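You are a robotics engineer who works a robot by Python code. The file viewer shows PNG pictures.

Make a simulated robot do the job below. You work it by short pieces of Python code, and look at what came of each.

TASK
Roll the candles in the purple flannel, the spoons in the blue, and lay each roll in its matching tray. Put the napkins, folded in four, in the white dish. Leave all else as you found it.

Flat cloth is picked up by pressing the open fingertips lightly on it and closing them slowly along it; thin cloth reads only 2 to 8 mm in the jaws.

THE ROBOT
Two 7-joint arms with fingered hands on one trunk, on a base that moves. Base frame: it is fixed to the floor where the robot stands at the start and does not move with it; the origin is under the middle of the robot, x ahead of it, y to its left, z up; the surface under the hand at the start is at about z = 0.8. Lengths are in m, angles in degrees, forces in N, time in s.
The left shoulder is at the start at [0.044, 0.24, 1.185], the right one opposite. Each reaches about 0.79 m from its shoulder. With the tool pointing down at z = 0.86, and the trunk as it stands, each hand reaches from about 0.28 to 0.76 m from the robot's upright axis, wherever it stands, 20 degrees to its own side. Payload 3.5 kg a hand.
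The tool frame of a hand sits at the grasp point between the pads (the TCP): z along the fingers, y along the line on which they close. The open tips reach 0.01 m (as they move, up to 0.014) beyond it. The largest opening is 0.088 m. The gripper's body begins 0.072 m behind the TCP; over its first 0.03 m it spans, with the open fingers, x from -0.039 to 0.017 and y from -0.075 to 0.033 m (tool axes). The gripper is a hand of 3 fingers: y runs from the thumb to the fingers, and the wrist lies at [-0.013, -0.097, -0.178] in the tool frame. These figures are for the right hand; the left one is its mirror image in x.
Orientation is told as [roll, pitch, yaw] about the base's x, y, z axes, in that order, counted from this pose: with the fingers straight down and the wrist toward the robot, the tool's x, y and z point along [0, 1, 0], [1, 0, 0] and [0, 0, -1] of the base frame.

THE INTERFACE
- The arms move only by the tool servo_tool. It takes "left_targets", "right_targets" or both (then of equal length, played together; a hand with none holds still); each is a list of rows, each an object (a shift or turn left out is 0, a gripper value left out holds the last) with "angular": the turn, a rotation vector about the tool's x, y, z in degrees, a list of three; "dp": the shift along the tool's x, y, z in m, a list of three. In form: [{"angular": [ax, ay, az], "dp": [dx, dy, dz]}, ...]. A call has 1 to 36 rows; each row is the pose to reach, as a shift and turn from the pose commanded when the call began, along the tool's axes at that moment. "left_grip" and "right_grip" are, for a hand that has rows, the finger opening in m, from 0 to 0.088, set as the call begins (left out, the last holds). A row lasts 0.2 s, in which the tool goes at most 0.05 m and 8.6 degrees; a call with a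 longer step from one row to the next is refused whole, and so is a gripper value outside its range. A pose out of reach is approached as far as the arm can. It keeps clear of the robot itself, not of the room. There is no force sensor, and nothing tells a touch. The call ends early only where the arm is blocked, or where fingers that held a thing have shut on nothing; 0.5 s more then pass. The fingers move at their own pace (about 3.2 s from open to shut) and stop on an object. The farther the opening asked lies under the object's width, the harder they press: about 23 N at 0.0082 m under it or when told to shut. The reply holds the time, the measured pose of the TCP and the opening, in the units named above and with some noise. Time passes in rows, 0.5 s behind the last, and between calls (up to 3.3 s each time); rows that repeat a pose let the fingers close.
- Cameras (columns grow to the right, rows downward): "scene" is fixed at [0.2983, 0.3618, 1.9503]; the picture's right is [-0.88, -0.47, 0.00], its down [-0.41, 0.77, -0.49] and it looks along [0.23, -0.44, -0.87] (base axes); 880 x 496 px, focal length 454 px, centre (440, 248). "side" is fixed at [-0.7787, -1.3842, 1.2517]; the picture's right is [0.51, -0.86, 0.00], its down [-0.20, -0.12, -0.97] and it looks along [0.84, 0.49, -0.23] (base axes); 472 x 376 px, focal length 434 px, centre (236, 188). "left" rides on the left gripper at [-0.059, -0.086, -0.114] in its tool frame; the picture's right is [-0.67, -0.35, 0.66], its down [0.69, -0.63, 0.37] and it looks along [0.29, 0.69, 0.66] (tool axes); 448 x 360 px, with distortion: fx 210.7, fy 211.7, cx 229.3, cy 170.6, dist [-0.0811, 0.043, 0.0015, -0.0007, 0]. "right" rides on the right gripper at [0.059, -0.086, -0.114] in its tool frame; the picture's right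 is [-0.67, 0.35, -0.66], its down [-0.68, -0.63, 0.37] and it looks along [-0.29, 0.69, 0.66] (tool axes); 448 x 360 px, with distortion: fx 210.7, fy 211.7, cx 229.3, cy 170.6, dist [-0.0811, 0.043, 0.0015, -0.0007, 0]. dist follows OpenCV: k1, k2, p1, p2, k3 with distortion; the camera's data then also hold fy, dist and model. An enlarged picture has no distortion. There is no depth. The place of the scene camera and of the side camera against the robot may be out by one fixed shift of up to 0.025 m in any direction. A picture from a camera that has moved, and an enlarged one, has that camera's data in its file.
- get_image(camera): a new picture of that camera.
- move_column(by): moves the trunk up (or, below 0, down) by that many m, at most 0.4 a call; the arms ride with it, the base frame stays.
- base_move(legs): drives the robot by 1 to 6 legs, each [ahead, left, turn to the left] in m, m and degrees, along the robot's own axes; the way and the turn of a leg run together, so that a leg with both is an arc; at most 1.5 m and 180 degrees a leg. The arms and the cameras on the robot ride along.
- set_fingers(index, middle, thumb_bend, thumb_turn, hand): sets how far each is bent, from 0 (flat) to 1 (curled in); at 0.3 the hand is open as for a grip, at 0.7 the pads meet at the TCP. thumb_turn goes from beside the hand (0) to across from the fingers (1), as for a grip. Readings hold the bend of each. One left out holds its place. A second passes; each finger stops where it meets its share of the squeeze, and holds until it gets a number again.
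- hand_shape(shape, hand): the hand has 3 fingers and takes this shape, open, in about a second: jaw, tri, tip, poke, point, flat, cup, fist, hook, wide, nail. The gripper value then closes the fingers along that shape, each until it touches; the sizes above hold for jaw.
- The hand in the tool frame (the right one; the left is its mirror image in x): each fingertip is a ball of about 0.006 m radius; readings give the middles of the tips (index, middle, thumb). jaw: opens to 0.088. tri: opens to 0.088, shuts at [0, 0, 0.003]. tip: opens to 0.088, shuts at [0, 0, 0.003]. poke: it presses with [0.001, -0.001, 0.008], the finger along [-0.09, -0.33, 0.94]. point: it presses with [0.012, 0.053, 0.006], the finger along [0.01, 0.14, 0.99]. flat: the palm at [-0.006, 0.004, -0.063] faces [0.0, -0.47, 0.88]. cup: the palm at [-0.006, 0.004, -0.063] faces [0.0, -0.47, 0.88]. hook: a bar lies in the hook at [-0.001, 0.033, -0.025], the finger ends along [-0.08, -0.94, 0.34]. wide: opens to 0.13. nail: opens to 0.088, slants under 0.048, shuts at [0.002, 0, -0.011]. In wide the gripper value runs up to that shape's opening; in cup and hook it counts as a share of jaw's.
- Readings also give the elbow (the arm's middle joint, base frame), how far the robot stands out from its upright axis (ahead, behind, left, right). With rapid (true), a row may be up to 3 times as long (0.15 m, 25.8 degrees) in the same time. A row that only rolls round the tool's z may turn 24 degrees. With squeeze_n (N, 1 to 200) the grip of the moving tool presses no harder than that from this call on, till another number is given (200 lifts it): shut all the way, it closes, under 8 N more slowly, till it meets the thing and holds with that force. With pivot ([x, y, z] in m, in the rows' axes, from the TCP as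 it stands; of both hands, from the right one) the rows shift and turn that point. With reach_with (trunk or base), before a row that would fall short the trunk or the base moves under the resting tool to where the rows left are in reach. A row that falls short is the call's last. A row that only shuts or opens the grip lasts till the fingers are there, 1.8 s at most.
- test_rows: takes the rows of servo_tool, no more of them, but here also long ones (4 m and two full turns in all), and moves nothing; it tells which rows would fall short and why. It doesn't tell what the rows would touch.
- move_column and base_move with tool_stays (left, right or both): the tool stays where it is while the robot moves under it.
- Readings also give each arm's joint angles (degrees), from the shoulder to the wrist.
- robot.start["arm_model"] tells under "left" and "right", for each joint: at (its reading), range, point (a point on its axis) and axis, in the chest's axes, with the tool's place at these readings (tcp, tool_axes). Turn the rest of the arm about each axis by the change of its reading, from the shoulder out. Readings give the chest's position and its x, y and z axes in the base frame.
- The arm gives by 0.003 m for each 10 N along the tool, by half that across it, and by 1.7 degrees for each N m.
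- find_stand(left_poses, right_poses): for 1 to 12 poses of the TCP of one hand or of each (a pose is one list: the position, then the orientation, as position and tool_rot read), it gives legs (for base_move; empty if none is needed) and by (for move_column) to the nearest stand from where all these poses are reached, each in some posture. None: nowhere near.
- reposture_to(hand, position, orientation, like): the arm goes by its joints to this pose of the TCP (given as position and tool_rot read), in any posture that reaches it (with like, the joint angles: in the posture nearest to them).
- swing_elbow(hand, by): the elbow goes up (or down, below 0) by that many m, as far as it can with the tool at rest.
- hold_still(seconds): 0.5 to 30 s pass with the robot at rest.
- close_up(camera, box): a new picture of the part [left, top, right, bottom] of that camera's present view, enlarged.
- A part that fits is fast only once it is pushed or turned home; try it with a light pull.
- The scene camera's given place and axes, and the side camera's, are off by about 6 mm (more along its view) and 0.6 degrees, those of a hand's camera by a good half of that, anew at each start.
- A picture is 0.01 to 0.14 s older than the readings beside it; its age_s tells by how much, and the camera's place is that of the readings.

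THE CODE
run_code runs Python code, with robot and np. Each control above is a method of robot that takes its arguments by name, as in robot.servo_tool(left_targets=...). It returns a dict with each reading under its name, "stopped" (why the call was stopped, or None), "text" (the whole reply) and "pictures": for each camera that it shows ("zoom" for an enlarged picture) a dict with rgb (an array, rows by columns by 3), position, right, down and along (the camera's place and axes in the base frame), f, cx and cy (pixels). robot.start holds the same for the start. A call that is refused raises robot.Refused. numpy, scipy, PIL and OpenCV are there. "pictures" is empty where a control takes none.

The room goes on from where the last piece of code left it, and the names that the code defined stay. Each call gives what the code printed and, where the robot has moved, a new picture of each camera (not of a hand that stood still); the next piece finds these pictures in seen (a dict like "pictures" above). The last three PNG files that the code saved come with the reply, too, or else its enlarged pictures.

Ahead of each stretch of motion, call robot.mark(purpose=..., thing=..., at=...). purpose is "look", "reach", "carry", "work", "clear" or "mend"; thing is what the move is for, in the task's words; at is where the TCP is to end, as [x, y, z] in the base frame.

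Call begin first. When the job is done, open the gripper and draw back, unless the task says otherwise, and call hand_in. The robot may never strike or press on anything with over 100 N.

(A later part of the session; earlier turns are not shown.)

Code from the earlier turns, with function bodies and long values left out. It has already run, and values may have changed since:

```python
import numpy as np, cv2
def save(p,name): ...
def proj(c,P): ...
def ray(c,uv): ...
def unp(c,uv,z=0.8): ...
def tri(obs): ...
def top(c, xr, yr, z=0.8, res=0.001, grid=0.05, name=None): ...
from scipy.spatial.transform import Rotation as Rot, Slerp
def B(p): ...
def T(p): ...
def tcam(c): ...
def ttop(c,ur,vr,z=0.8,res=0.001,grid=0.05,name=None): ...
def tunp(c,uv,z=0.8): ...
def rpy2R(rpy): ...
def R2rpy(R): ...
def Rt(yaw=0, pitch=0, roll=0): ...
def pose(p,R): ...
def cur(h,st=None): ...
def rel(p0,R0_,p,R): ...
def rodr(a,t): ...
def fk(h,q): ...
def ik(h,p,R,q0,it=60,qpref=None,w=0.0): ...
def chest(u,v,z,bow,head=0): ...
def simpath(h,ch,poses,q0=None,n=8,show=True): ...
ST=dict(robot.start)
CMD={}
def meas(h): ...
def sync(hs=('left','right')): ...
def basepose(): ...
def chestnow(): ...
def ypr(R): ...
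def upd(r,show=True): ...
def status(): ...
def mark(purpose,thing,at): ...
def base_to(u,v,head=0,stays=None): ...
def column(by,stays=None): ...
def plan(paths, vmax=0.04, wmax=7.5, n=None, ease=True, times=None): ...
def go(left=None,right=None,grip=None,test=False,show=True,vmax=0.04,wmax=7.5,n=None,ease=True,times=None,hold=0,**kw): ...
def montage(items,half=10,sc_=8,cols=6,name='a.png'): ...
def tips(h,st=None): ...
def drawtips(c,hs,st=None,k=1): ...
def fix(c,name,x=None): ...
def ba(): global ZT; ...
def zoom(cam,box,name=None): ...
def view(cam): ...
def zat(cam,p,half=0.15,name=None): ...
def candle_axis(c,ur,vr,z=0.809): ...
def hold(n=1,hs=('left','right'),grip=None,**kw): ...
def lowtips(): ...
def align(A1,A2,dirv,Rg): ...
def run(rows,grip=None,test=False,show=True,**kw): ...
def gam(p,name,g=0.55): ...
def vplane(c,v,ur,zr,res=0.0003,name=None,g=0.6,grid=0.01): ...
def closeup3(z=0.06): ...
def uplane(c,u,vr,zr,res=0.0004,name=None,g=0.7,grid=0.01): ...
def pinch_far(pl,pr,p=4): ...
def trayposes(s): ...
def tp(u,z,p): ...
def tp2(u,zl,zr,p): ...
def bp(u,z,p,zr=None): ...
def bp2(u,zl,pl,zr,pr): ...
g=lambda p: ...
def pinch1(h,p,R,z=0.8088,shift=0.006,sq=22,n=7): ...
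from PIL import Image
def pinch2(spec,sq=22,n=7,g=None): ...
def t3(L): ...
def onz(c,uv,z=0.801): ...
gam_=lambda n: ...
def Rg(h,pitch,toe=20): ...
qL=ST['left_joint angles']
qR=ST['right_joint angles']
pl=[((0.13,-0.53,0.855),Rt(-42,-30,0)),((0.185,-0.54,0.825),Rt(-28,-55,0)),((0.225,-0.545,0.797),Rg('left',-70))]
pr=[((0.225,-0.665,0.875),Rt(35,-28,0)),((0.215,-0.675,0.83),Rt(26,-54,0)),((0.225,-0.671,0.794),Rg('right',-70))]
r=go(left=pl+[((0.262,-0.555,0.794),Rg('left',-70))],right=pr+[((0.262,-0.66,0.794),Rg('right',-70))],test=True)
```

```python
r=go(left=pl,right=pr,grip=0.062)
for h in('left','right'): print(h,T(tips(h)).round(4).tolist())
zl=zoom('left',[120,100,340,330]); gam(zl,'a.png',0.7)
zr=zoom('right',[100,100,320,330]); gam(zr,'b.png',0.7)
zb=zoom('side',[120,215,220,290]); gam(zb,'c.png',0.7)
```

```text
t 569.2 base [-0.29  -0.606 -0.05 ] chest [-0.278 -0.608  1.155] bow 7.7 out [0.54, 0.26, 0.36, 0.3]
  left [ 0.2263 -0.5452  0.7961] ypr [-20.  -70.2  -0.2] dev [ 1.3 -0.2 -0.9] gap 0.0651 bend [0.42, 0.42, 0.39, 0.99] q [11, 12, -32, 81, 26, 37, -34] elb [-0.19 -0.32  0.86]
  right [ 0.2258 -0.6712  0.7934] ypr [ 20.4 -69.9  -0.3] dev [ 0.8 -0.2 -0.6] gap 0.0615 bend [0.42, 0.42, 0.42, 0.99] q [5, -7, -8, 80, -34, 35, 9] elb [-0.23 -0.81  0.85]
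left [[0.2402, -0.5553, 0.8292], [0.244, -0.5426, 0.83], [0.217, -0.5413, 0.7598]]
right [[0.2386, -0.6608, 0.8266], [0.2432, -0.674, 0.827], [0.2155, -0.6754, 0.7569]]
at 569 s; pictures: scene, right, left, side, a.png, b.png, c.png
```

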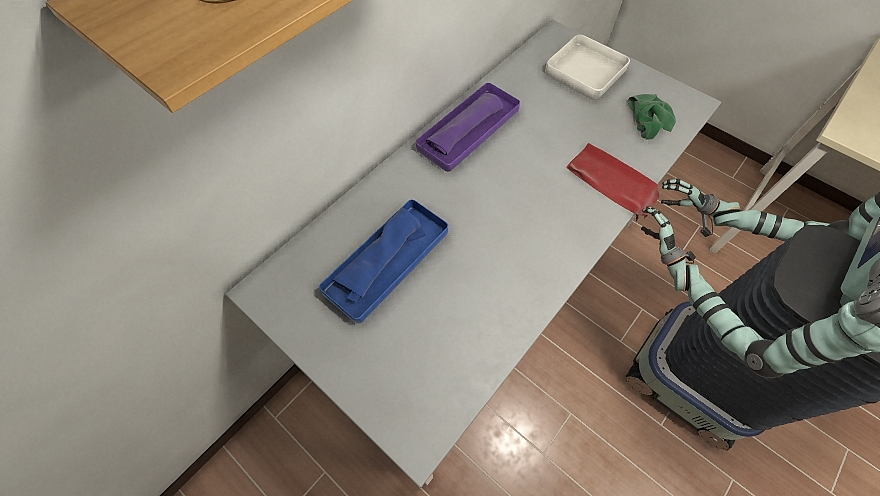

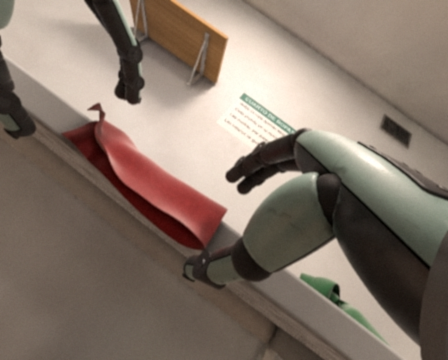

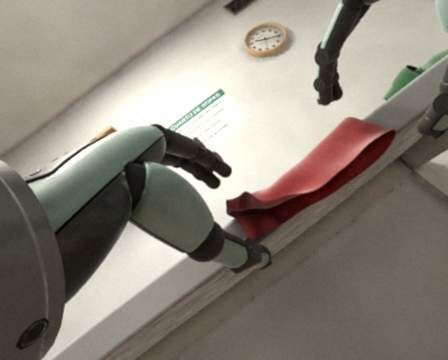

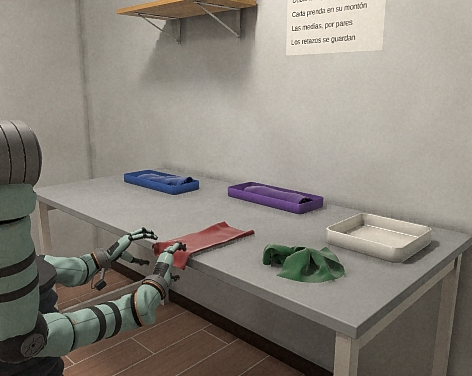

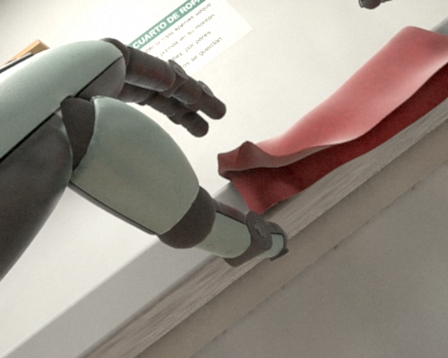

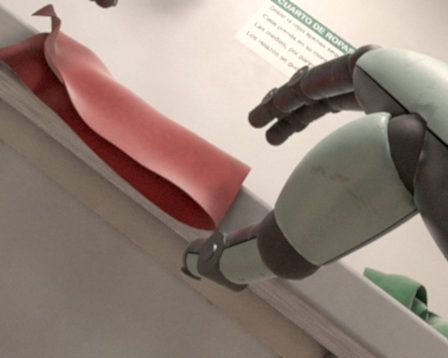

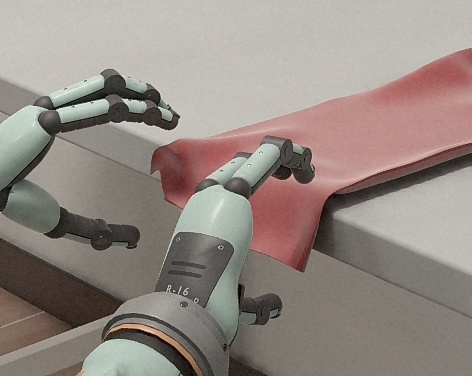

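```python
cl=view('left'); cr=view('right')
zl=zoom('left',[215,105,405,255]); zr=zoom('right',[50,95,240,260])
Image.fromarray((255*(zl['rgb']/255.)**0.6).astype(np.uint8)).resize((896,716),Image.LANCZOS).save('a.png')
Image.fromarray((255*(zr['rgb']/255.)**0.6).astype(np.uint8)).resize((896,716),Image.LANCZOS).save('b.png')
```

```text
at 569 s; pictures: a.png, b.png
```

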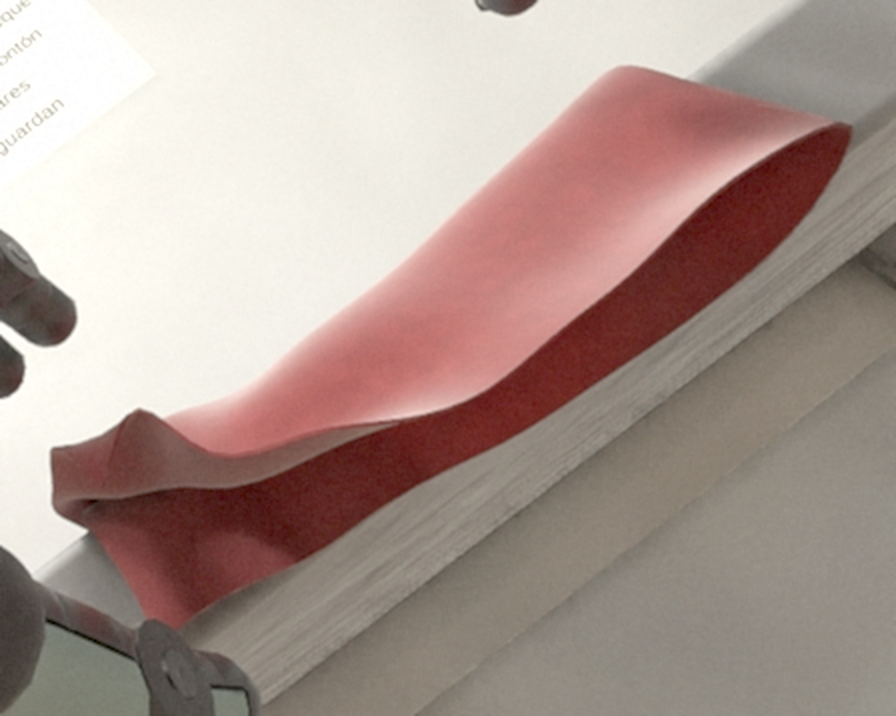

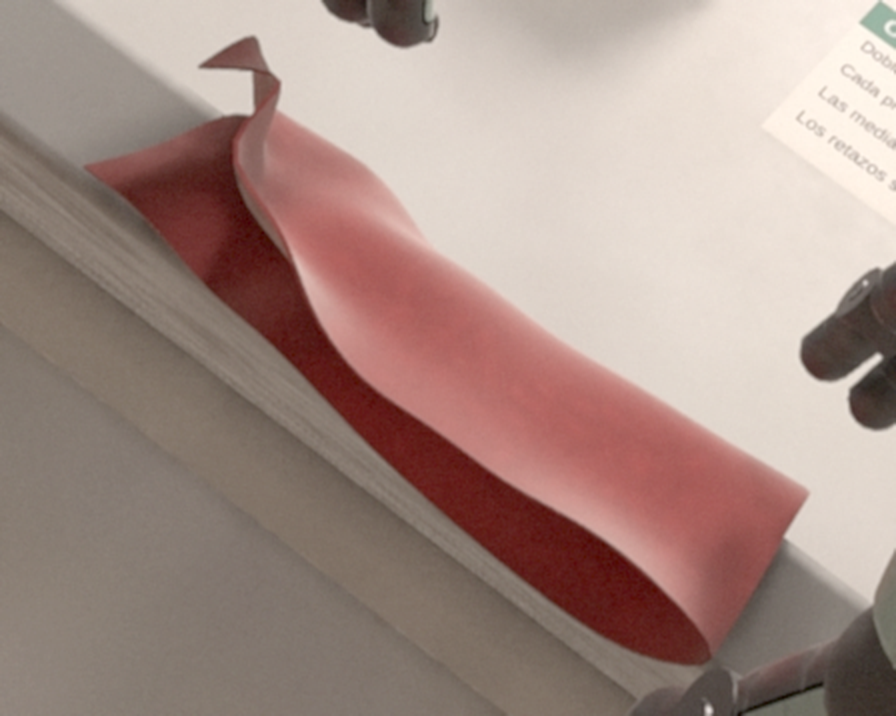

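```python
def curve3(c1,pts1,c2,pts2,s=1.0):
    from scipy.interpolate import interp1d
    P2=np.array(pts2,float)*s; t=np.linspace(0,len(P2)-1,400); Q=interp1d(np.arange(len(P2)),P2,axis=0)(t)
    out=[]
    for p in np.array(pts1,float)*s:
        best=min((( tri([(c1,p),(c2,q)]) ) for q in Q[::2]),key=lambda r:r[1][0])
        out.append((T(best[0]).round(4).tolist(),round(float(best[1][0]),4)))
    return out
print('bl corner',T(tri([(zl,(176/2,630/2)),(zr,(86/2,166/2))])[0]).round(4))
print('crease',T(tri([(zl,(851/2,126/2)),(zr,(711/2,655/2))])[0]).round(4))
print('top tip',T(tri([(zl,(53/2,448/2)),(zr,(200/2,67/2))])[0]).round(4),T(tri([(zl,(138/2,409/2)),(zr,(255/2,37/2))])[0]).round(4))
bl=[(176,630),(230,594),(310,555),(400,492),(500,443),(620,365),(740,280),(815,200),(851,126)]
br=[(86,166),(135,205),(200,280),(290,365),(370,450),(460,525),(560,605),(650,655),(700,664),(711,655)]
for x in curve3(zl,bl,zr,br,0.5): print(x)
print('side',T(tri([(zr,(86/2,166/2)),(zb,(165,200))])[0]).round(4))
```

```text
bl corner [ 0.2381 -0.5413  0.7719]
crease [ 0.2359 -0.6745  0.7704]
top tip [ 0.2295 -0.5432  0.8001] [ 0.2162 -0.5572  0.7991]
([0.2381, -0.5413, 0.7719], 0.0002)
([0.24, -0.5515, 0.7716], 0.0)
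([0.2407, -0.5654, 0.7691], 0.0)
([0.2269, -0.5804, 0.7671], 0.0)
([0.2392, -0.5996, 0.7651], 0.0)
([0.2314, -0.6186, 0.763], 0.0)
([0.2518, -0.6524, 0.7635], 0.0)
([0.2469, -0.6686, 0.766], 0.0)
([0.1606, -0.6159, 0.7619], 0.0)
side [ 0.2489 -0.5341  0.7723]
at 569 s; pictures: none, as the robot has not moved
```

```python
uplane(cr,0.261,(-0.76,-0.46),(0.72,0.84),0.0003,'a.png')
uplane(cl,0.261,(-0.76,-0.46),(0.72,0.84),0.0003,'b.png')
zz=zoom('side',[120,215,220,290]); uplane(zz,0.261,(-0.76,-0.46),(0.72,0.84),0.0003,'c.png')
```

```text
at 569 s; pictures: a.png, b.png, c.png
```

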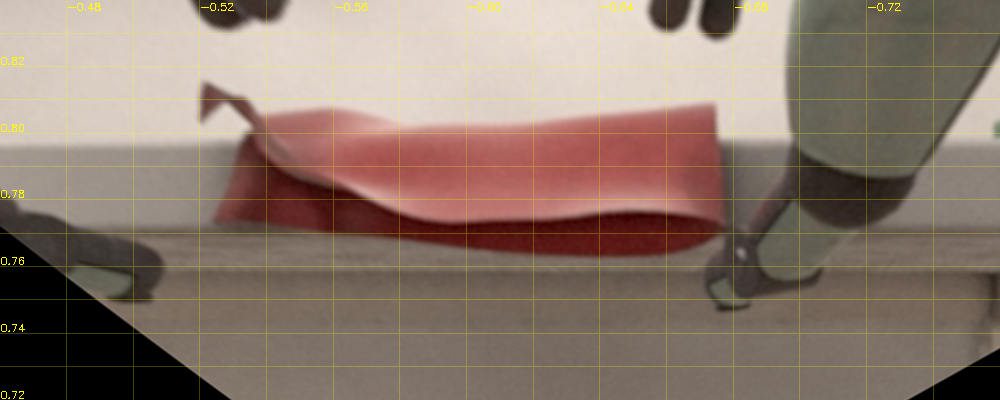

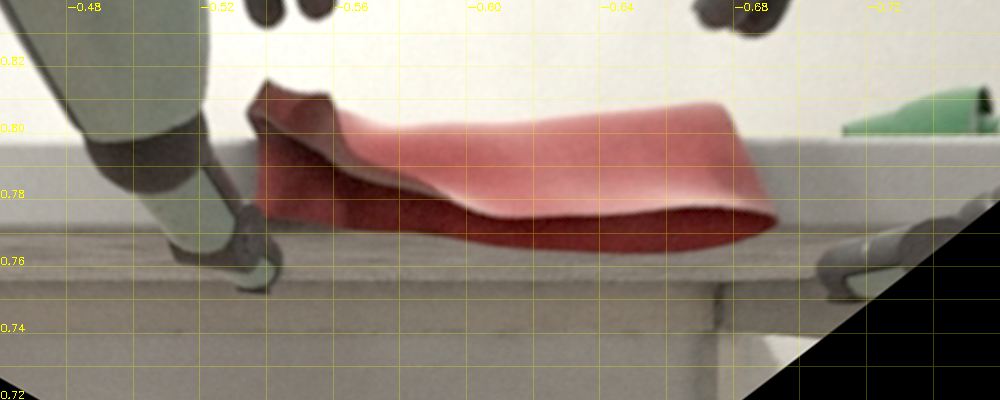

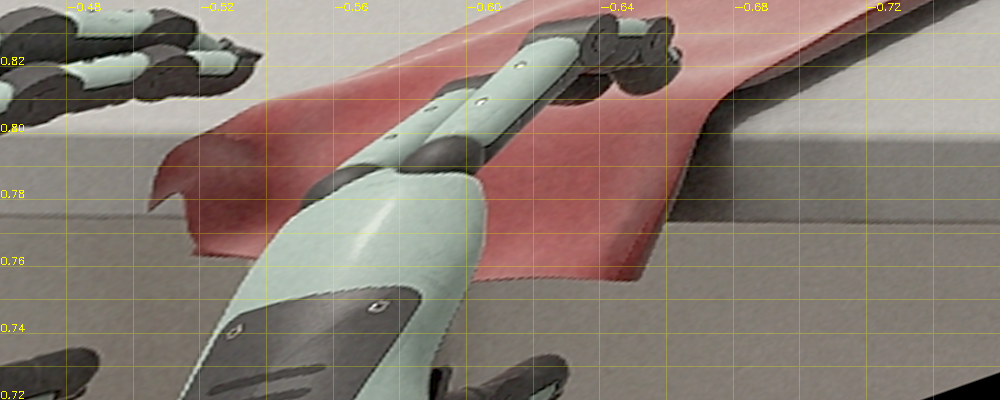

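```python
def thumbpath(h,pts,vs,pitch=-70):
    off=T(tips(h))[2]-meas(h)[0]
    return [((u-off[0],v,z-off[2]),Rg(h,pitch)) for (u,z),v in zip(pts,vs)]
TP=[(0.238,0.748),(0.267,0.749),(0.265,0.757),(0.2515,0.763),(0.250,0.785),(0.2515,0.805),(0.257,0.8125)]
pl=thumbpath('left',[(u,z+(0.002 if z<0.76 else 0)) for u,z in TP],[-0.552,-0.558,-0.558,-0.558,-0.558,-0.558,-0.558])
pr=thumbpath('right',TP,[-0.664,-0.657,-0.657,-0.657,-0.657,-0.657,-0.657])
r=go(left=pl,right=pr,test=True,vmax=0.011)
if 'every row' in r['text']:
    r=go(left=pl,right=pr,vmax=0.011)
    for h in('left','right'): print(h,T(tips(h)).round(4).tolist())
    zl=zoom('left',[150,130,340,320]); gam(zl,'a.png',0.7)
    zr=zoom('right',[110,130,300,320]); gam(zr,'b.png',0.7)
    zb=zoom('side',[135,210,215,275]); gam(zb,'c.png',0.7)
```

```text
TEST 13 rows: ['every row is in reach']
t 572.1 base [-0.289 -0.606 -0.05 ] chest [-0.277 -0.608  1.156] bow 7.7 out [0.59, 0.26, 0.34, 0.3]
  left [ 0.2674 -0.5582  0.8482] ypr [-20.  -70.   -0.3] dev [ 1.1 -0.2 -0.6] gap 0.0651 bend [0.42, 0.42, 0.39, 0.99] q [16, 9, -27, 85, 32, 25, -34] elb [-0.17 -0.34  0.86]
  right [ 0.2687 -0.6569  0.8481] ypr [ 20.4 -69.8  -0.2] dev [ 1.4  0.1 -0.9] gap 0.0615 bend [0.42, 0.42, 0.42, 0.99] q [13, -1, -16, 84, -6, 21, -4] elb [-0.19 -0.83  0.85]
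left [[0.2814, -0.5683, 0.8812], [0.2852, -0.5556, 0.882], [0.258, -0.5543, 0.8119]]
right [[0.2815, -0.6465, 0.8812], [0.2862, -0.6597, 0.8816], [0.2584, -0.6612, 0.8116]]
at 572 s; pictures: scene, right, left, side, a.png, b.png, c.png
```

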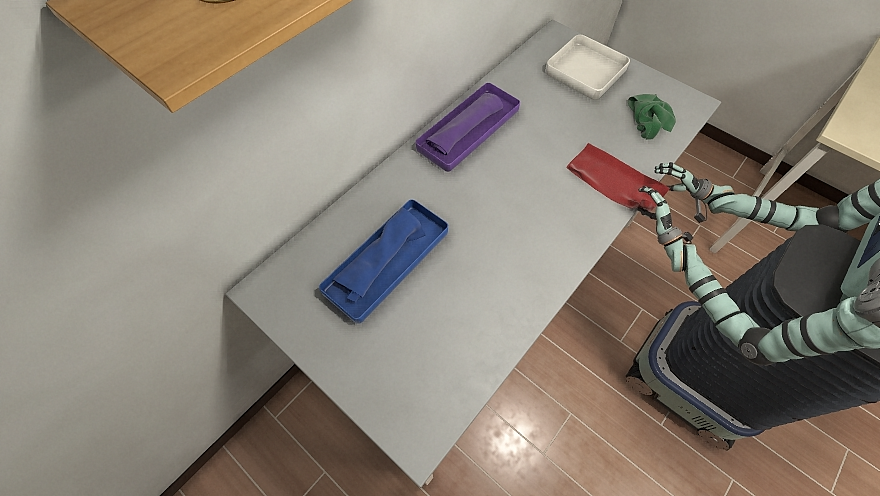

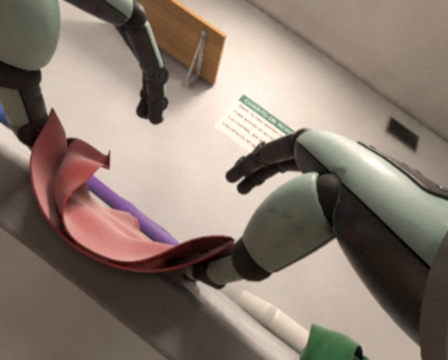

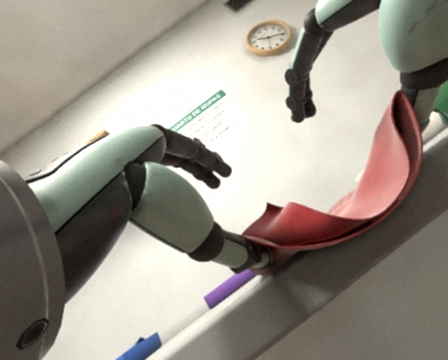

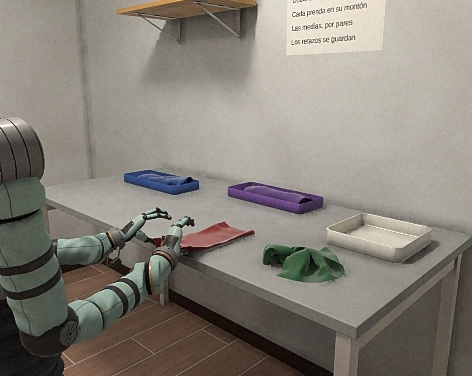

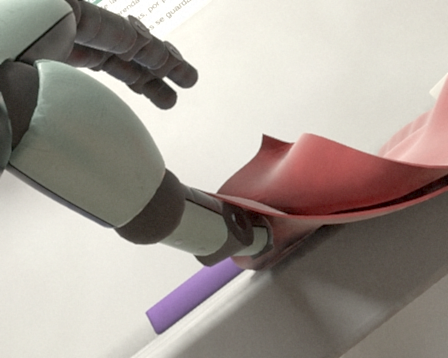

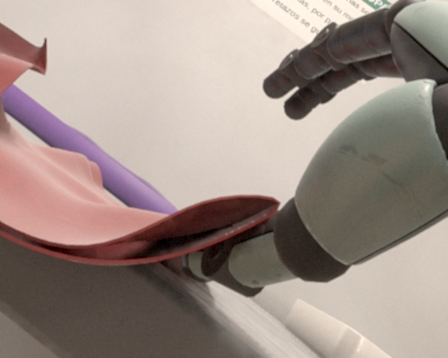

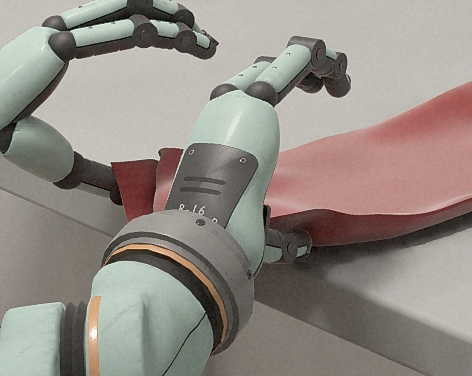

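```python
zs=zat('scene',(0.25,-0.60,0.81),0.09); gam(zs,'a.png',0.7)
zr=zoom('right',[10,80,130,230]); gam(zr,'b.png',0.7)
zl=zoom('left',[215,190,315,290]); gam(zl,'c.png',0.7)
print([np.round(proj(zs,p),0) for p in tips('left')],[np.round(proj(zr,p),0) for p in tips('left')])
```

```text
[array([401., 137.]), array([374., 152.]), array([365., 312.])] [array([397.,  99.]), array([372.,  83.]), array([151., 181.])]
at 572 s; pictures: a.png, b.png, c.png
```

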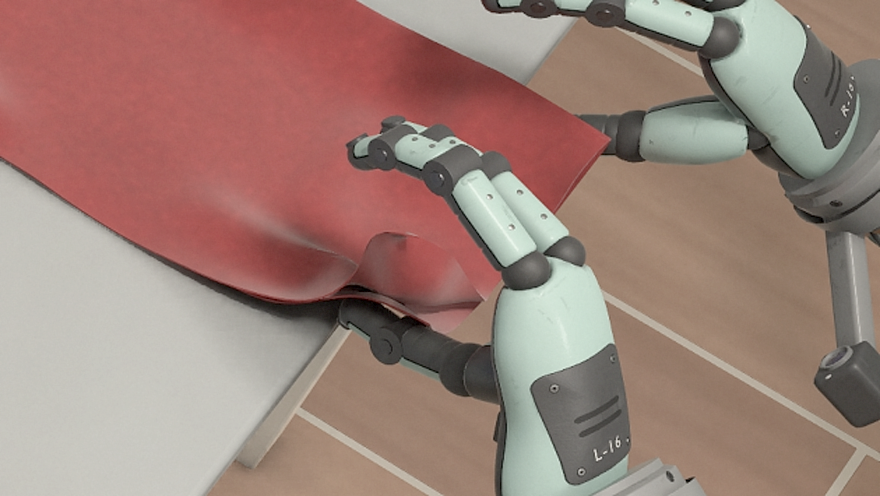

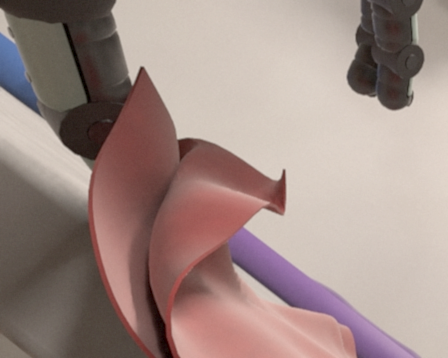

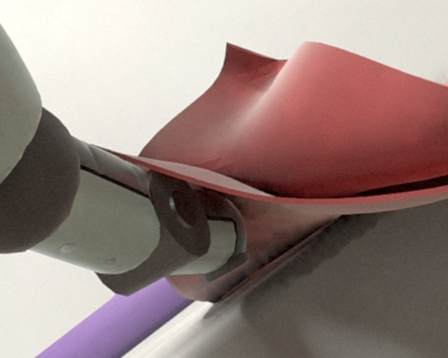

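```python
pl=[((0.255,-0.556,0.845),Rg('left',-70)),((0.251,-0.558,0.815),Rg('left',-70)),((0.252,-0.566,0.805),Rg('left',-70)),((0.253,-0.566,0.809),Rg('left',-70))]
pr=[((0.256,-0.657,0.845),Rg('right',-70)),((0.252,-0.657,0.822),Rg('right',-70)),((0.252,-0.657,0.812),Rg('right',-70)),((0.253,-0.657,0.810),Rg('right',-70))]
r=go(left=pl,right=pr,times=[1.5,3,2,1.5],n=8,grip=0.026)
for h in('left','right'): print(h,T(tips(h)).round(4).tolist())
zs=zat('scene',(0.25,-0.60,0.81),0.09); gam(zs,'a.png',0.7)
zr=zoom('right',[10,80,250,300]); gam(zr,'b.png',0.7)
zl=zoom('left',[190,150,320,290]); gam(zl,'c.png',0.7)
```

```text
t 574.9 base [-0.289 -0.606 -0.05 ] chest [-0.278 -0.608  1.156] bow 7.6 out [0.56, 0.26, 0.34, 0.3]
  left [ 0.2541 -0.5653  0.8085] ypr [-19.9 -70.1  -0.2] dev [ 1.1  0.7 -0.5] gap 0.0239 bend [0.58, 0.58, 0.59, 1.0] q [16, 9, -31, 78, 27, 35, -34] elb [-0.17 -0.34  0.86]
  right [ 0.2538 -0.6572  0.8097] ypr [ 20.3 -69.9  -0.2] dev [ 0.8 -0.2 -0.3] gap 0.0265 bend [0.58, 0.59, 0.58, 1.0] q [11, -1, -16, 78, -8, 30, -7] elb [-0.19 -0.83  0.85]
left [[0.2621, -0.5733, 0.8252], [0.2659, -0.559, 0.8251], [0.2507, -0.5642, 0.7889]]
right [[0.2603, -0.6493, 0.8269], [0.2662, -0.6623, 0.8271], [0.2496, -0.6588, 0.7903]]
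at 575 s; pictures: scene, right, left, side, a.png, b.png, c.png
```

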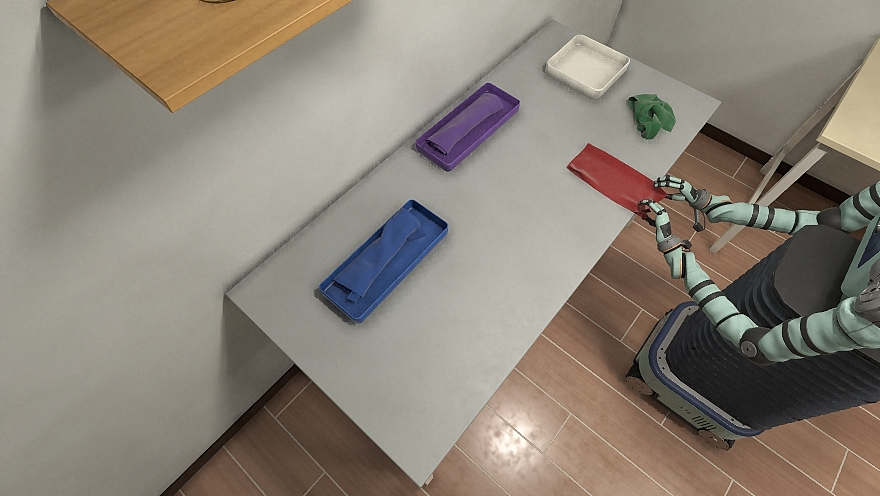

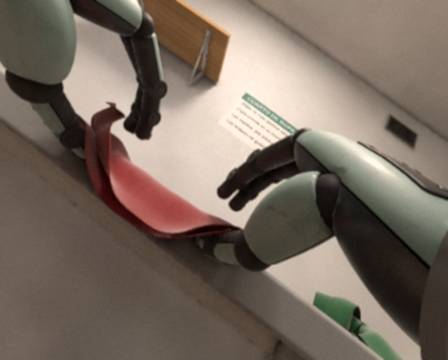

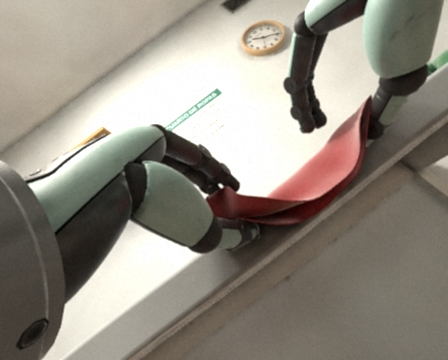

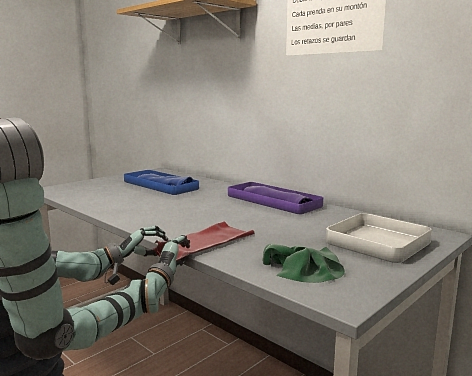

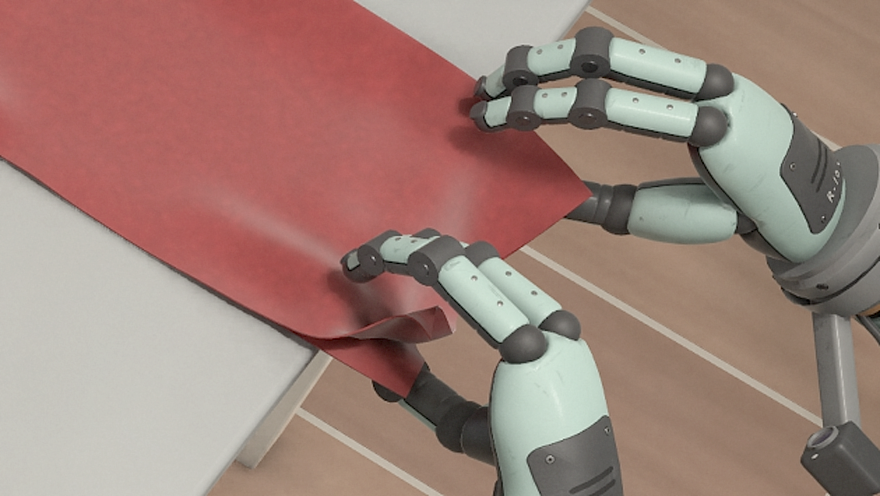

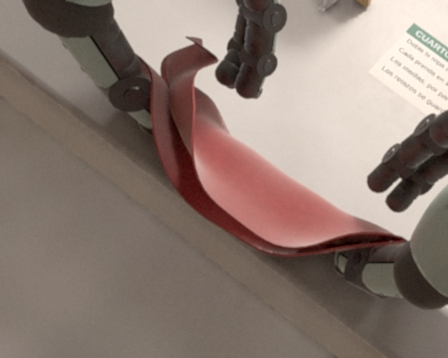

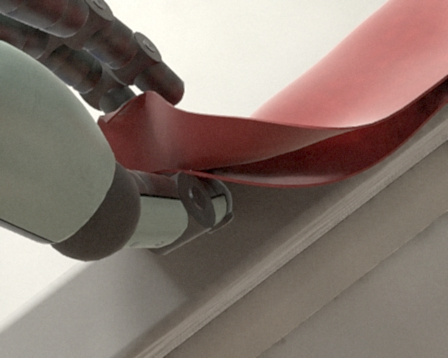

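```python
r=go(left=[((0.250,-0.565,0.805),Rg('left',-70))],right=[((0.250,-0.657,0.806),Rg('right',-70))],n=6,ease=False,grip=0.0,squeeze_n=18)
for h in('left','right'): print(h,T(tips(h)).round(4).tolist())
mark('carry','red napkin',(0.61,-1.05,1.12))
r=go(left=[((0.258,-0.563,0.835),Rg('left',-66)),((0.285,-0.563,0.89),Rg('left',-56))],right=[((0.258,-0.659,0.835),Rg('right',-66)),((0.285,-0.659,0.89),Rg('right',-56))],vmax=0.025)
zs=zat('scene',(0.31,-0.60,0.86),0.13); gam(zs,'a.png',0.7)
zr=zoom('right',[10,80,280,320]); gam(zr,'b.png',0.7)
zl=zoom('left',[170,100,420,320]); gam(zl,'c.png',0.7)
```

```text
t 577.9 base [-0.289 -0.606 -0.05 ] chest [-0.279 -0.608  1.156] bow 7.6 out [0.56, 0.26, 0.34, 0.3]
  left [ 0.2512 -0.5648  0.8063] ypr [-20.3 -70.2   0. ] dev [1.2 0.2 1.3] gap 0.0 bend [0.68, 0.7, 0.7, 1.0] q [16, 9, -31, 77, 27, 35, -34] elb [-0.17 -0.34  0.86]
  right [ 0.2504 -0.657   0.8066] ypr [ 20.4 -70.   -0.3] dev [0.4 0.  0.6] gap 0.0 bend [0.7, 0.71, 0.7, 1.0] q [11, -1, -17, 78, -9, 30, -7] elb [-0.19 -0.83  0.85]
left [[0.2547, -0.5712, 0.8087], [0.2604, -0.5578, 0.808], [0.2532, -0.5646, 0.7984]]
right [[0.2516, -0.6515, 0.8081], [0.2567, -0.6616, 0.8063], [0.25, -0.657, 0.7982]]
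t 580.5 base [-0.289 -0.606 -0.05 ] chest [-0.277 -0.608  1.155] bow 7.7 out [0.6, 0.26, 0.39, 0.3]
  left [ 0.2868 -0.5622  0.8896] ypr [-12.2 -56.4  -8.4] dev [ 1.8  0.8 -0.4] gap 0.0 bend [0.68, 0.7, 0.7, 1.0] q [26, 21, -36, 99, 120, 31, -107] elb [-0.11 -0.29  0.88]
  right [ 0.2867 -0.6584  0.8889] ypr [ 12.2 -56.6   8.5] dev [ 1.7  0.6 -1.1] gap 0.0 bend [0.7, 0.71, 0.7, 1.0] q [16, -1, -14, 98, 4, -13, 8] elb [-0.17 -0.83  0.86]
at 580 s; pictures: scene, right, left, side, a.png, b.png, c.png
```

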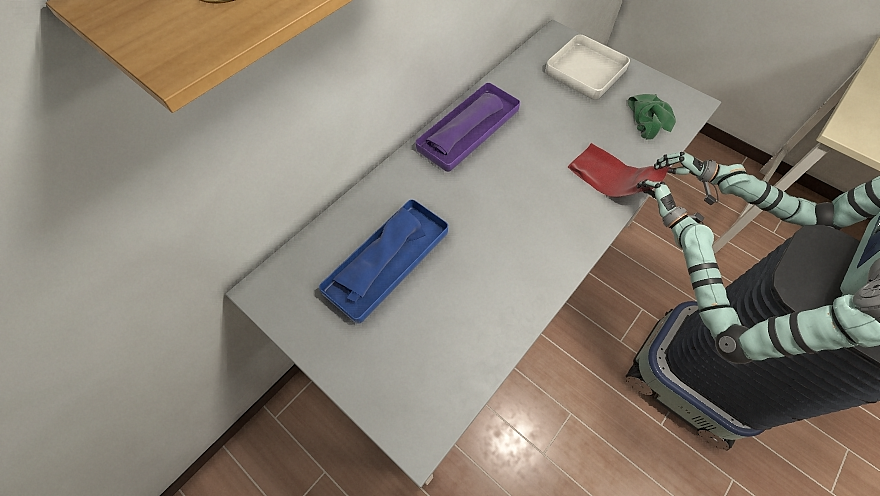

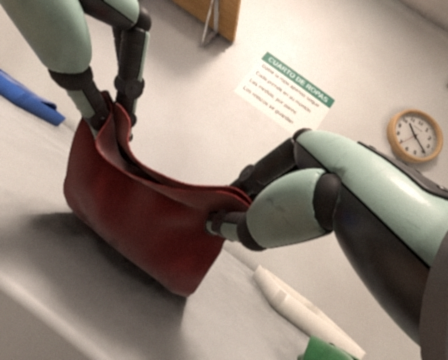

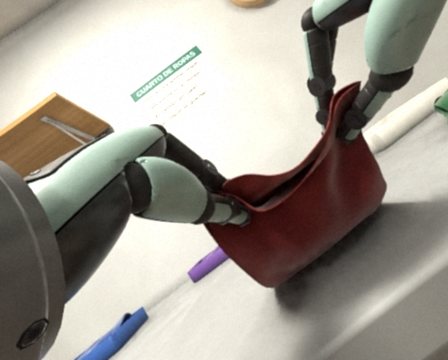

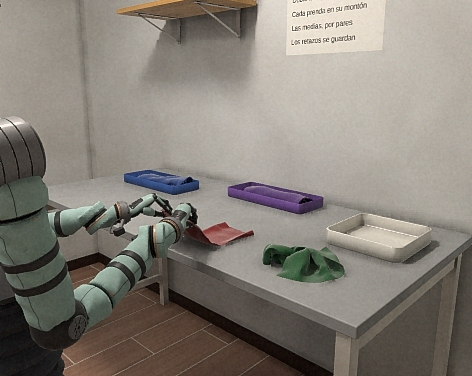

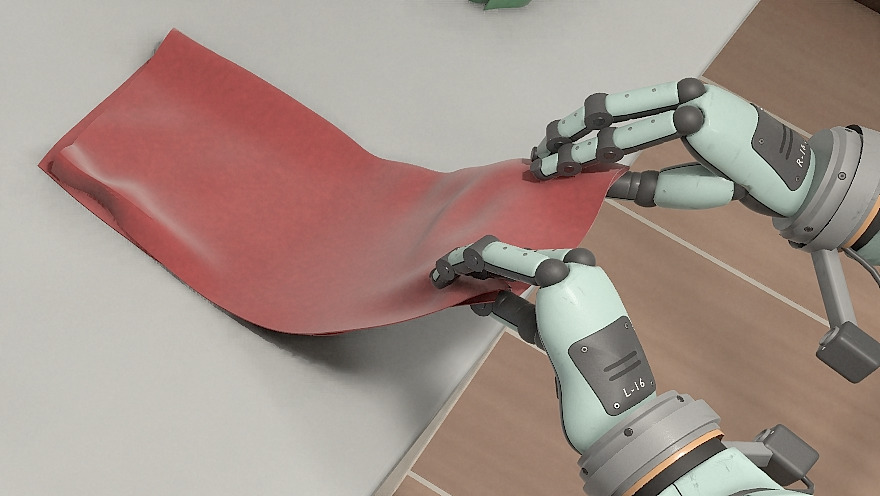

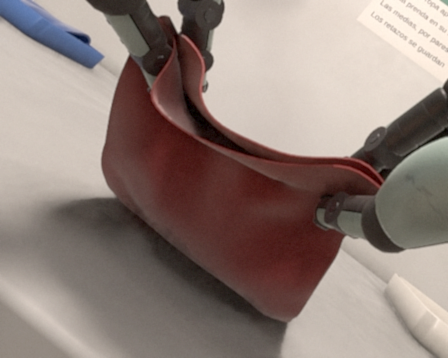

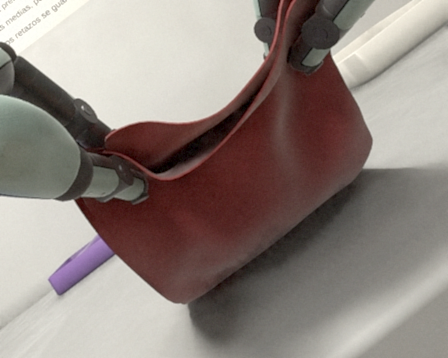

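```python
print(robot.start['arm_model']['left']['range'])
pl=[((0.32,-0.560,0.97),Rg('left',-44)),((0.355,-0.559,1.05),Rg('left',-33)),((0.37,-0.559,1.15),Rg('left',-27))]
pr=[((0.32,-0.662,0.97),Rg('right',-44)),((0.355,-0.663,1.05),Rg('right',-33)),((0.37,-0.663,1.15),Rg('right',-27))]
simpath('left',chestnow(),pl,ST['left_joint angles']); simpath('right',chestnow(),pr,ST['right_joint angles'])
r=go(left=pl,right=pr,test=True,vmax=0.035); print(r['text'])
```

```text
[[-66.0, 170.0], [-23.0, 147.0], [-147.0, 147.0], [2.0, 144.0], [-164.0, 164.0], [-164.0, 164.0], [-172.0, 172.0]]
left [ 0.32 -0.56  0.97] q [  46.   34.  -42.  105.  155.   53. -125.] err 0.000 0.0 worst 0.000 elbow [-0.02 -0.25  0.97] wrist [ 0.14 -0.48  1.02]
left [ 0.355 -0.559  1.05 ] q [ 134.   34. -146.   99.  163.   45.  -16.] err 0.001 1.1 worst 0.001 elbow [ 0.03 -0.37  1.35] wrist [ 0.19 -0.47  1.13]
left [ 0.37  -0.559  1.15 ] q [ 143.   39. -146.   89.  163.   13.    3.] err 0.004 4.9 worst 0.004 elbow [-0.   -0.35  1.39] wrist [ 0.23 -0.46  1.25]
right [ 0.32  -0.662  0.97 ] q [ 30.  -3.  -7. 104.  18. -50.  19.] err 0.000 0.0 worst 0.000 elbow [-0.1  -0.81  0.88] wrist [ 0.14 -0.74  1.02]
right [ 0.355 -0.663  1.05 ] q [ 50.  -4.   3.  99.  28. -79.  29.] err 0.000 0.0 worst 0.000 elbow [-0.02 -0.79  0.94] wrist [ 0.19 -0.74  1.14]
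right [ 0.37  -0.663  1.15 ] q [ 70.  -3.  12.  90.  35. -99.  38.] err 0.000 0.0 worst 0.000 elbow [ 0.04 -0.77  1.03] wrist [ 0.22 -0.74  1.25]
TEST 9 rows: ['left hand would fall short: row 7, 8, 9 (row 7: joint 3, 5 at its end (1 is at the shoulder); short by 0.036 m and 3.0 degrees; another posture of the arm reaches the last pose; with reach_with the robot looks for a place from which the rows are in reach)']
left hand would fall short: row 7, 8, 9 (row 7: joint 3, 5 at its end (1 is at the shoulder); short by 0.036 m and 3.0 degrees; another posture of the arm reaches the last pose; with reach_with the robot looks for a place from which the rows are in reach)
left fingertips at the last pose, as now bent (base frame): [[0.24, -0.634, 1.149], [0.246, -0.622, 1.145], [0.235, -0.626, 1.143]]
right fingertips at the last pose, as now bent (base frame): [[0.218, -0.723, 1.149], [0.218, -0.734, 1.144], [0.21, -0.726, 1.143]]
at 580 s; pictures: scene, side
```

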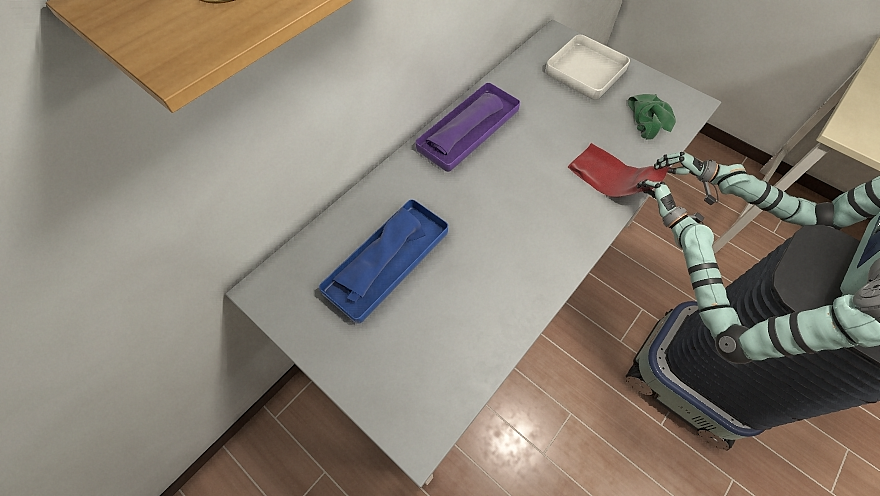

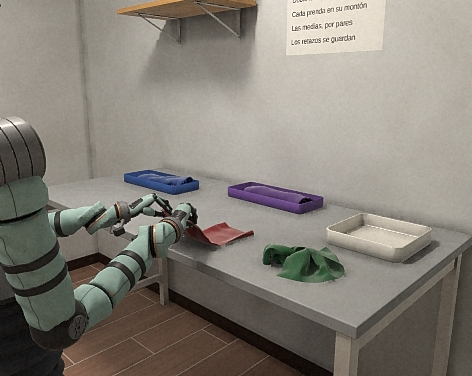

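```python
import io,contextlib
def qt(**kw):
    with contextlib.redirect_stdout(io.StringIO()):
        r=go(test=True,**kw)
    return r['text'].split('\n')[0][:150]
def both(W,half=0.051):
    return dict(left=[((u,v+half,z),Rg('left',p)) for u,v,z,p in W],right=[((u,v-half,z),Rg('right',p)) for u,v,z,p in W])
for dv in (0.04,0.08,0.12,0.16):
    for p1,z1 in ((-72,0.90),(-72,0.93),(-64,0.90)):
        W=[(0.30,-0.61+dv*0.4,z1,p1),(0.31,-0.61+dv,z1+0.01,p1),(0.34,-0.61+dv,1.0,-45),(0.37,-0.61+dv*0.5,1.15,-27),(0.37,-0.66,1.15,-10)]
        b=both(W)
        q=simpath('left',chestnow(),b['left'][:4],ST['left_joint angles'],show=False)
        print(dv,p1,z1,q.round(0),qt(**b,vmax=0.03))
```

```text
0.04 -72 0.9 [ 140.   45. -142.   90.  163.   13.   -4.] left hand would fall short: row 12, 13, 14, 15 (row 12: joint 3, 5 at its end (1 is at the shoulder); short by 0.026 m and 4.0 degrees; another postur
0.04 -72 0.93 [ 140.   44. -142.   90.  163.   13.   -3.] left hand would fall short: row 12, 13, 14, 15, 16 (row 12: joint 3, 5 at its end (1 is at the shoulder); short by 0.028 m and 4.0 degrees; another po
0.04 -64 0.9 [ 140.   45. -142.   90.  163.   13.   -4.] left hand would fall short: row 10, 11, 12, 13, 14 (row 10: joint 3, 5 at its end (1 is at the shoulder); short by 0.028 m and 4.0 degrees; another po
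0.08 -72 0.9 [ 142.   46. -145.   91.  163.   13.   -4.] every row is in reach
0.08 -72 0.93 [ 142.   46. -145.   91.  163.   13.   -3.] left hand would fall short: row 13, 14, 15, 16 (row 13: joint 3, 5 at its end (1 is at the shoulder); short by 0.023 m and 4.0 degrees; another postur
0.08 -64 0.9 [ 141.   46. -144.   91.  163.   13.   -4.] left hand would fall short: row 12, 13, 14, 15 (row 12: joint 3, 5 at its end (1 is at the shoulder); short by 0.02 m and 4.0 degrees; another posture
0.12 -72 0.9 [ 138.   52. -140.   92.  163.   12.   -9.] every row is in reach
0.12 -72 0.93 [ 138.   52. -140.   92.  163.   12.   -9.] left hand would fall short: row 14, 15, 16, 17, 18 (row 14: joint 3, 5 at its end (1 is at the shoulder); short by 0.01 m and 2.0 degrees; another pos
0.12 -64 0.9 [ 138.   52. -140.   92.  163.   12.   -9.] left hand would fall short: row 13, 14, 15, 16, 17 (row 13: joint 3, 5 at its end (1 is at the shoulder); short by 0.012 m and 2.0 degrees; another po
0.16 -72 0.9 [ 141.   52. -144.   93.  163.   11.   -8.] every row is in reach
0.16 -72 0.93 [ 141.   52. -144.   93.  163.   11.   -8.] left hand would fall short: row 16, 17, 18, 19 (row 16: joint 3, 5 at its end (1 is at the shoulder); short by 0.012 m and 2.0 degrees; another postur
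0.16 -64 0.9 [ 141.   52. -144.   93.  163.   11.   -8.] left hand would fall short: row 15, 16, 17, 18 (row 15: joint 3, 5 at its end (1 is at the shoulder); short by 0.012 m and 2.0 degrees; another postur
at 580 s; pictures: scene, side
```

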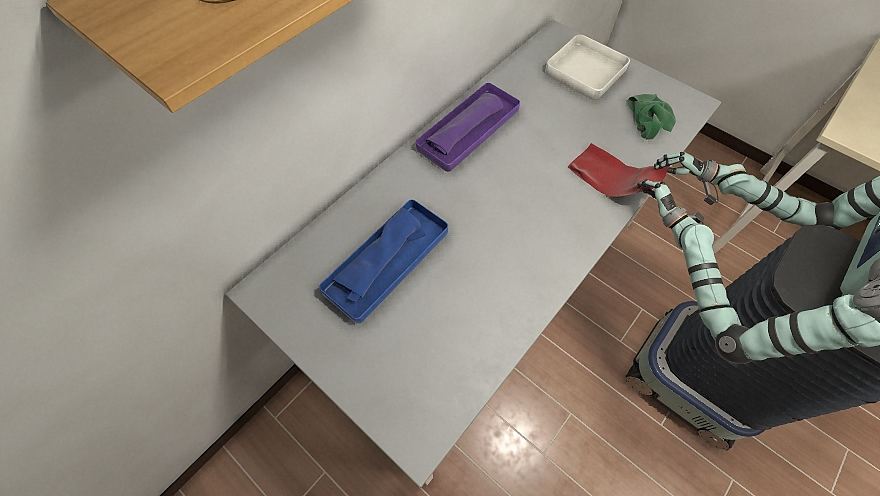

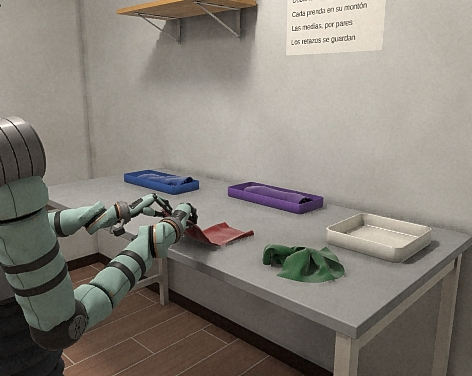

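```python
dv=0.11
W=[(0.30,-0.61+dv*0.4,0.90,-72),(0.31,-0.61+dv,0.905,-72),(0.34,-0.61+dv,1.0,-45),(0.37,-0.58,1.15,-27)]
s=qt(**both(W+[(0.37,-0.66,1.15,-10)]),vmax=0.03); print(s); s2=qt(**both(W),vmax=0.03); print(s2)
if 'every' in s and 'every' in s2:
    r=go(**both(W),vmax=0.03)
    zb=zoom('side',[110,100,290,250]); gam(zb,'c.png',0.7)
    zs=zat('scene',(0.38,-0.58,1.02),0.2); gam(zs,'b.png',0.7)
```

```text
every row is in reach
every row is in reach
t 585.2 base [-0.289 -0.606 -0.05 ] chest [-0.275 -0.608  1.155] bow 7.8 out [0.69, 0.26, 0.31, 0.33]
  left [ 0.3719 -0.5277  1.1505] ypr [ -7.4 -27.8 -15.2] dev [1.9 1.3 0.5] gap 0.0 bend [0.68, 0.7, 0.7, 1.0] q [67, 14, -2, 92, 49, -97, 51] elb [ 0.05 -0.36  1.03]
  right [ 0.3722 -0.63    1.1479] ypr [  7.6 -27.9  15.4] dev [ 2.2  1.  -2.1] gap 0.0 bend [0.7, 0.71, 0.7, 1.0] q [73, 20, -18, 88, 49, -89, 64] elb [ 0.07 -0.87  1.06]
at 586 s; pictures: scene, right, left, side, c.png, b.png
```

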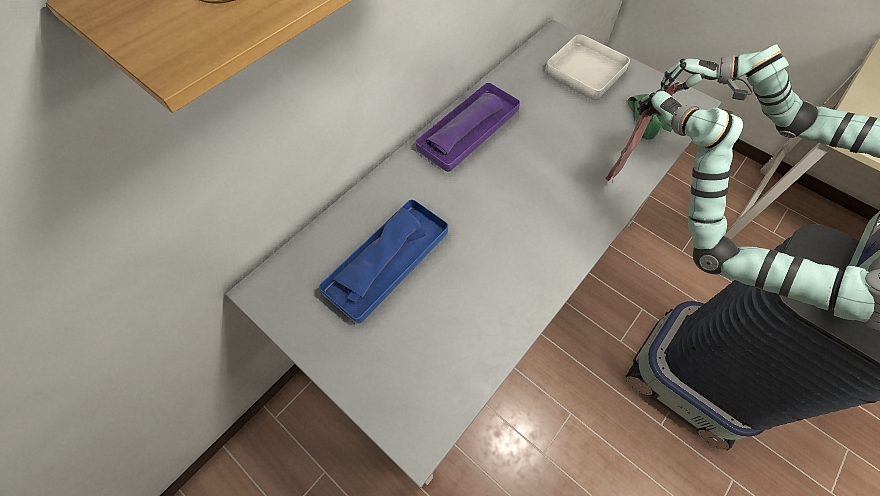

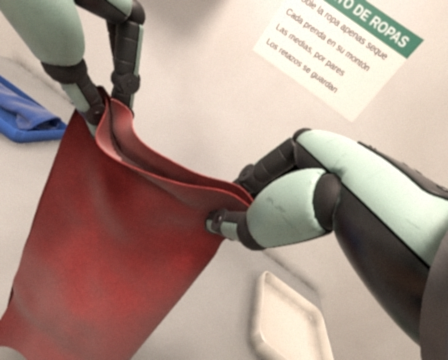

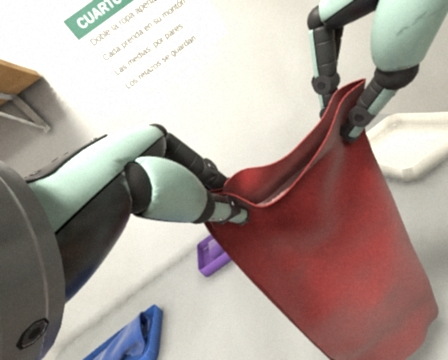

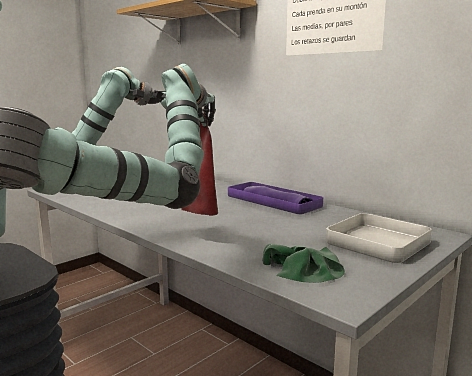

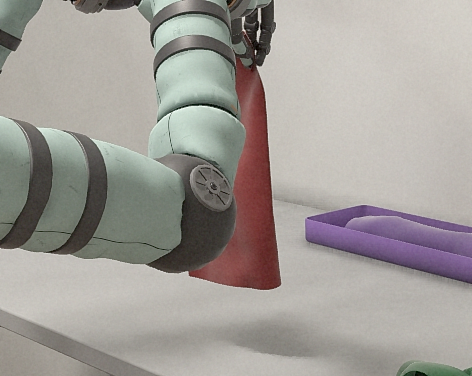

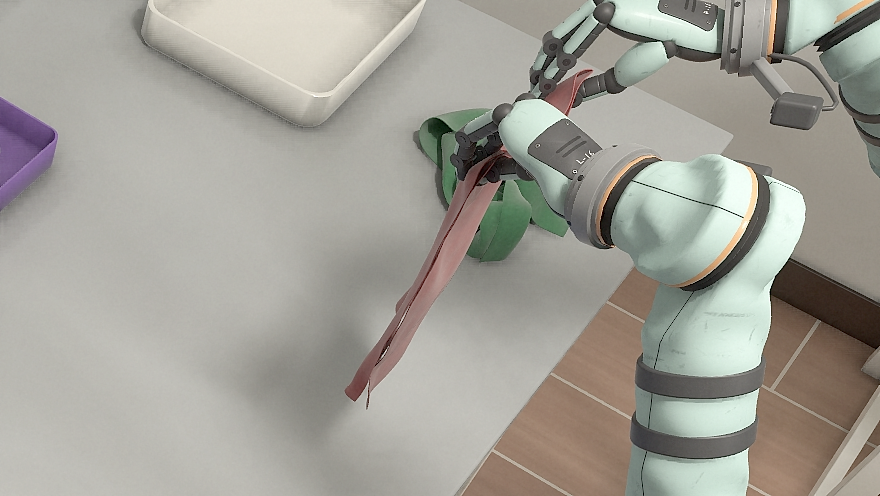

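```python
zd=zoom('side',[300,190,472,376]); gam(zd,'a.png',0.7)
zs=zat('scene',(0.70,-1.0,0.82),0.2); ttop(zs,(0.55,0.87),(-1.17,-0.83),0.845,res=0.0004,grid=0.02,name='b.png')
cr=view('right'); zr=zoom('right',[240,255,350,360]); gam(zr,'c.png',0.9)
cl=view('left')
```

```text
at 586 s; pictures: a.png, b.png, c.png
```

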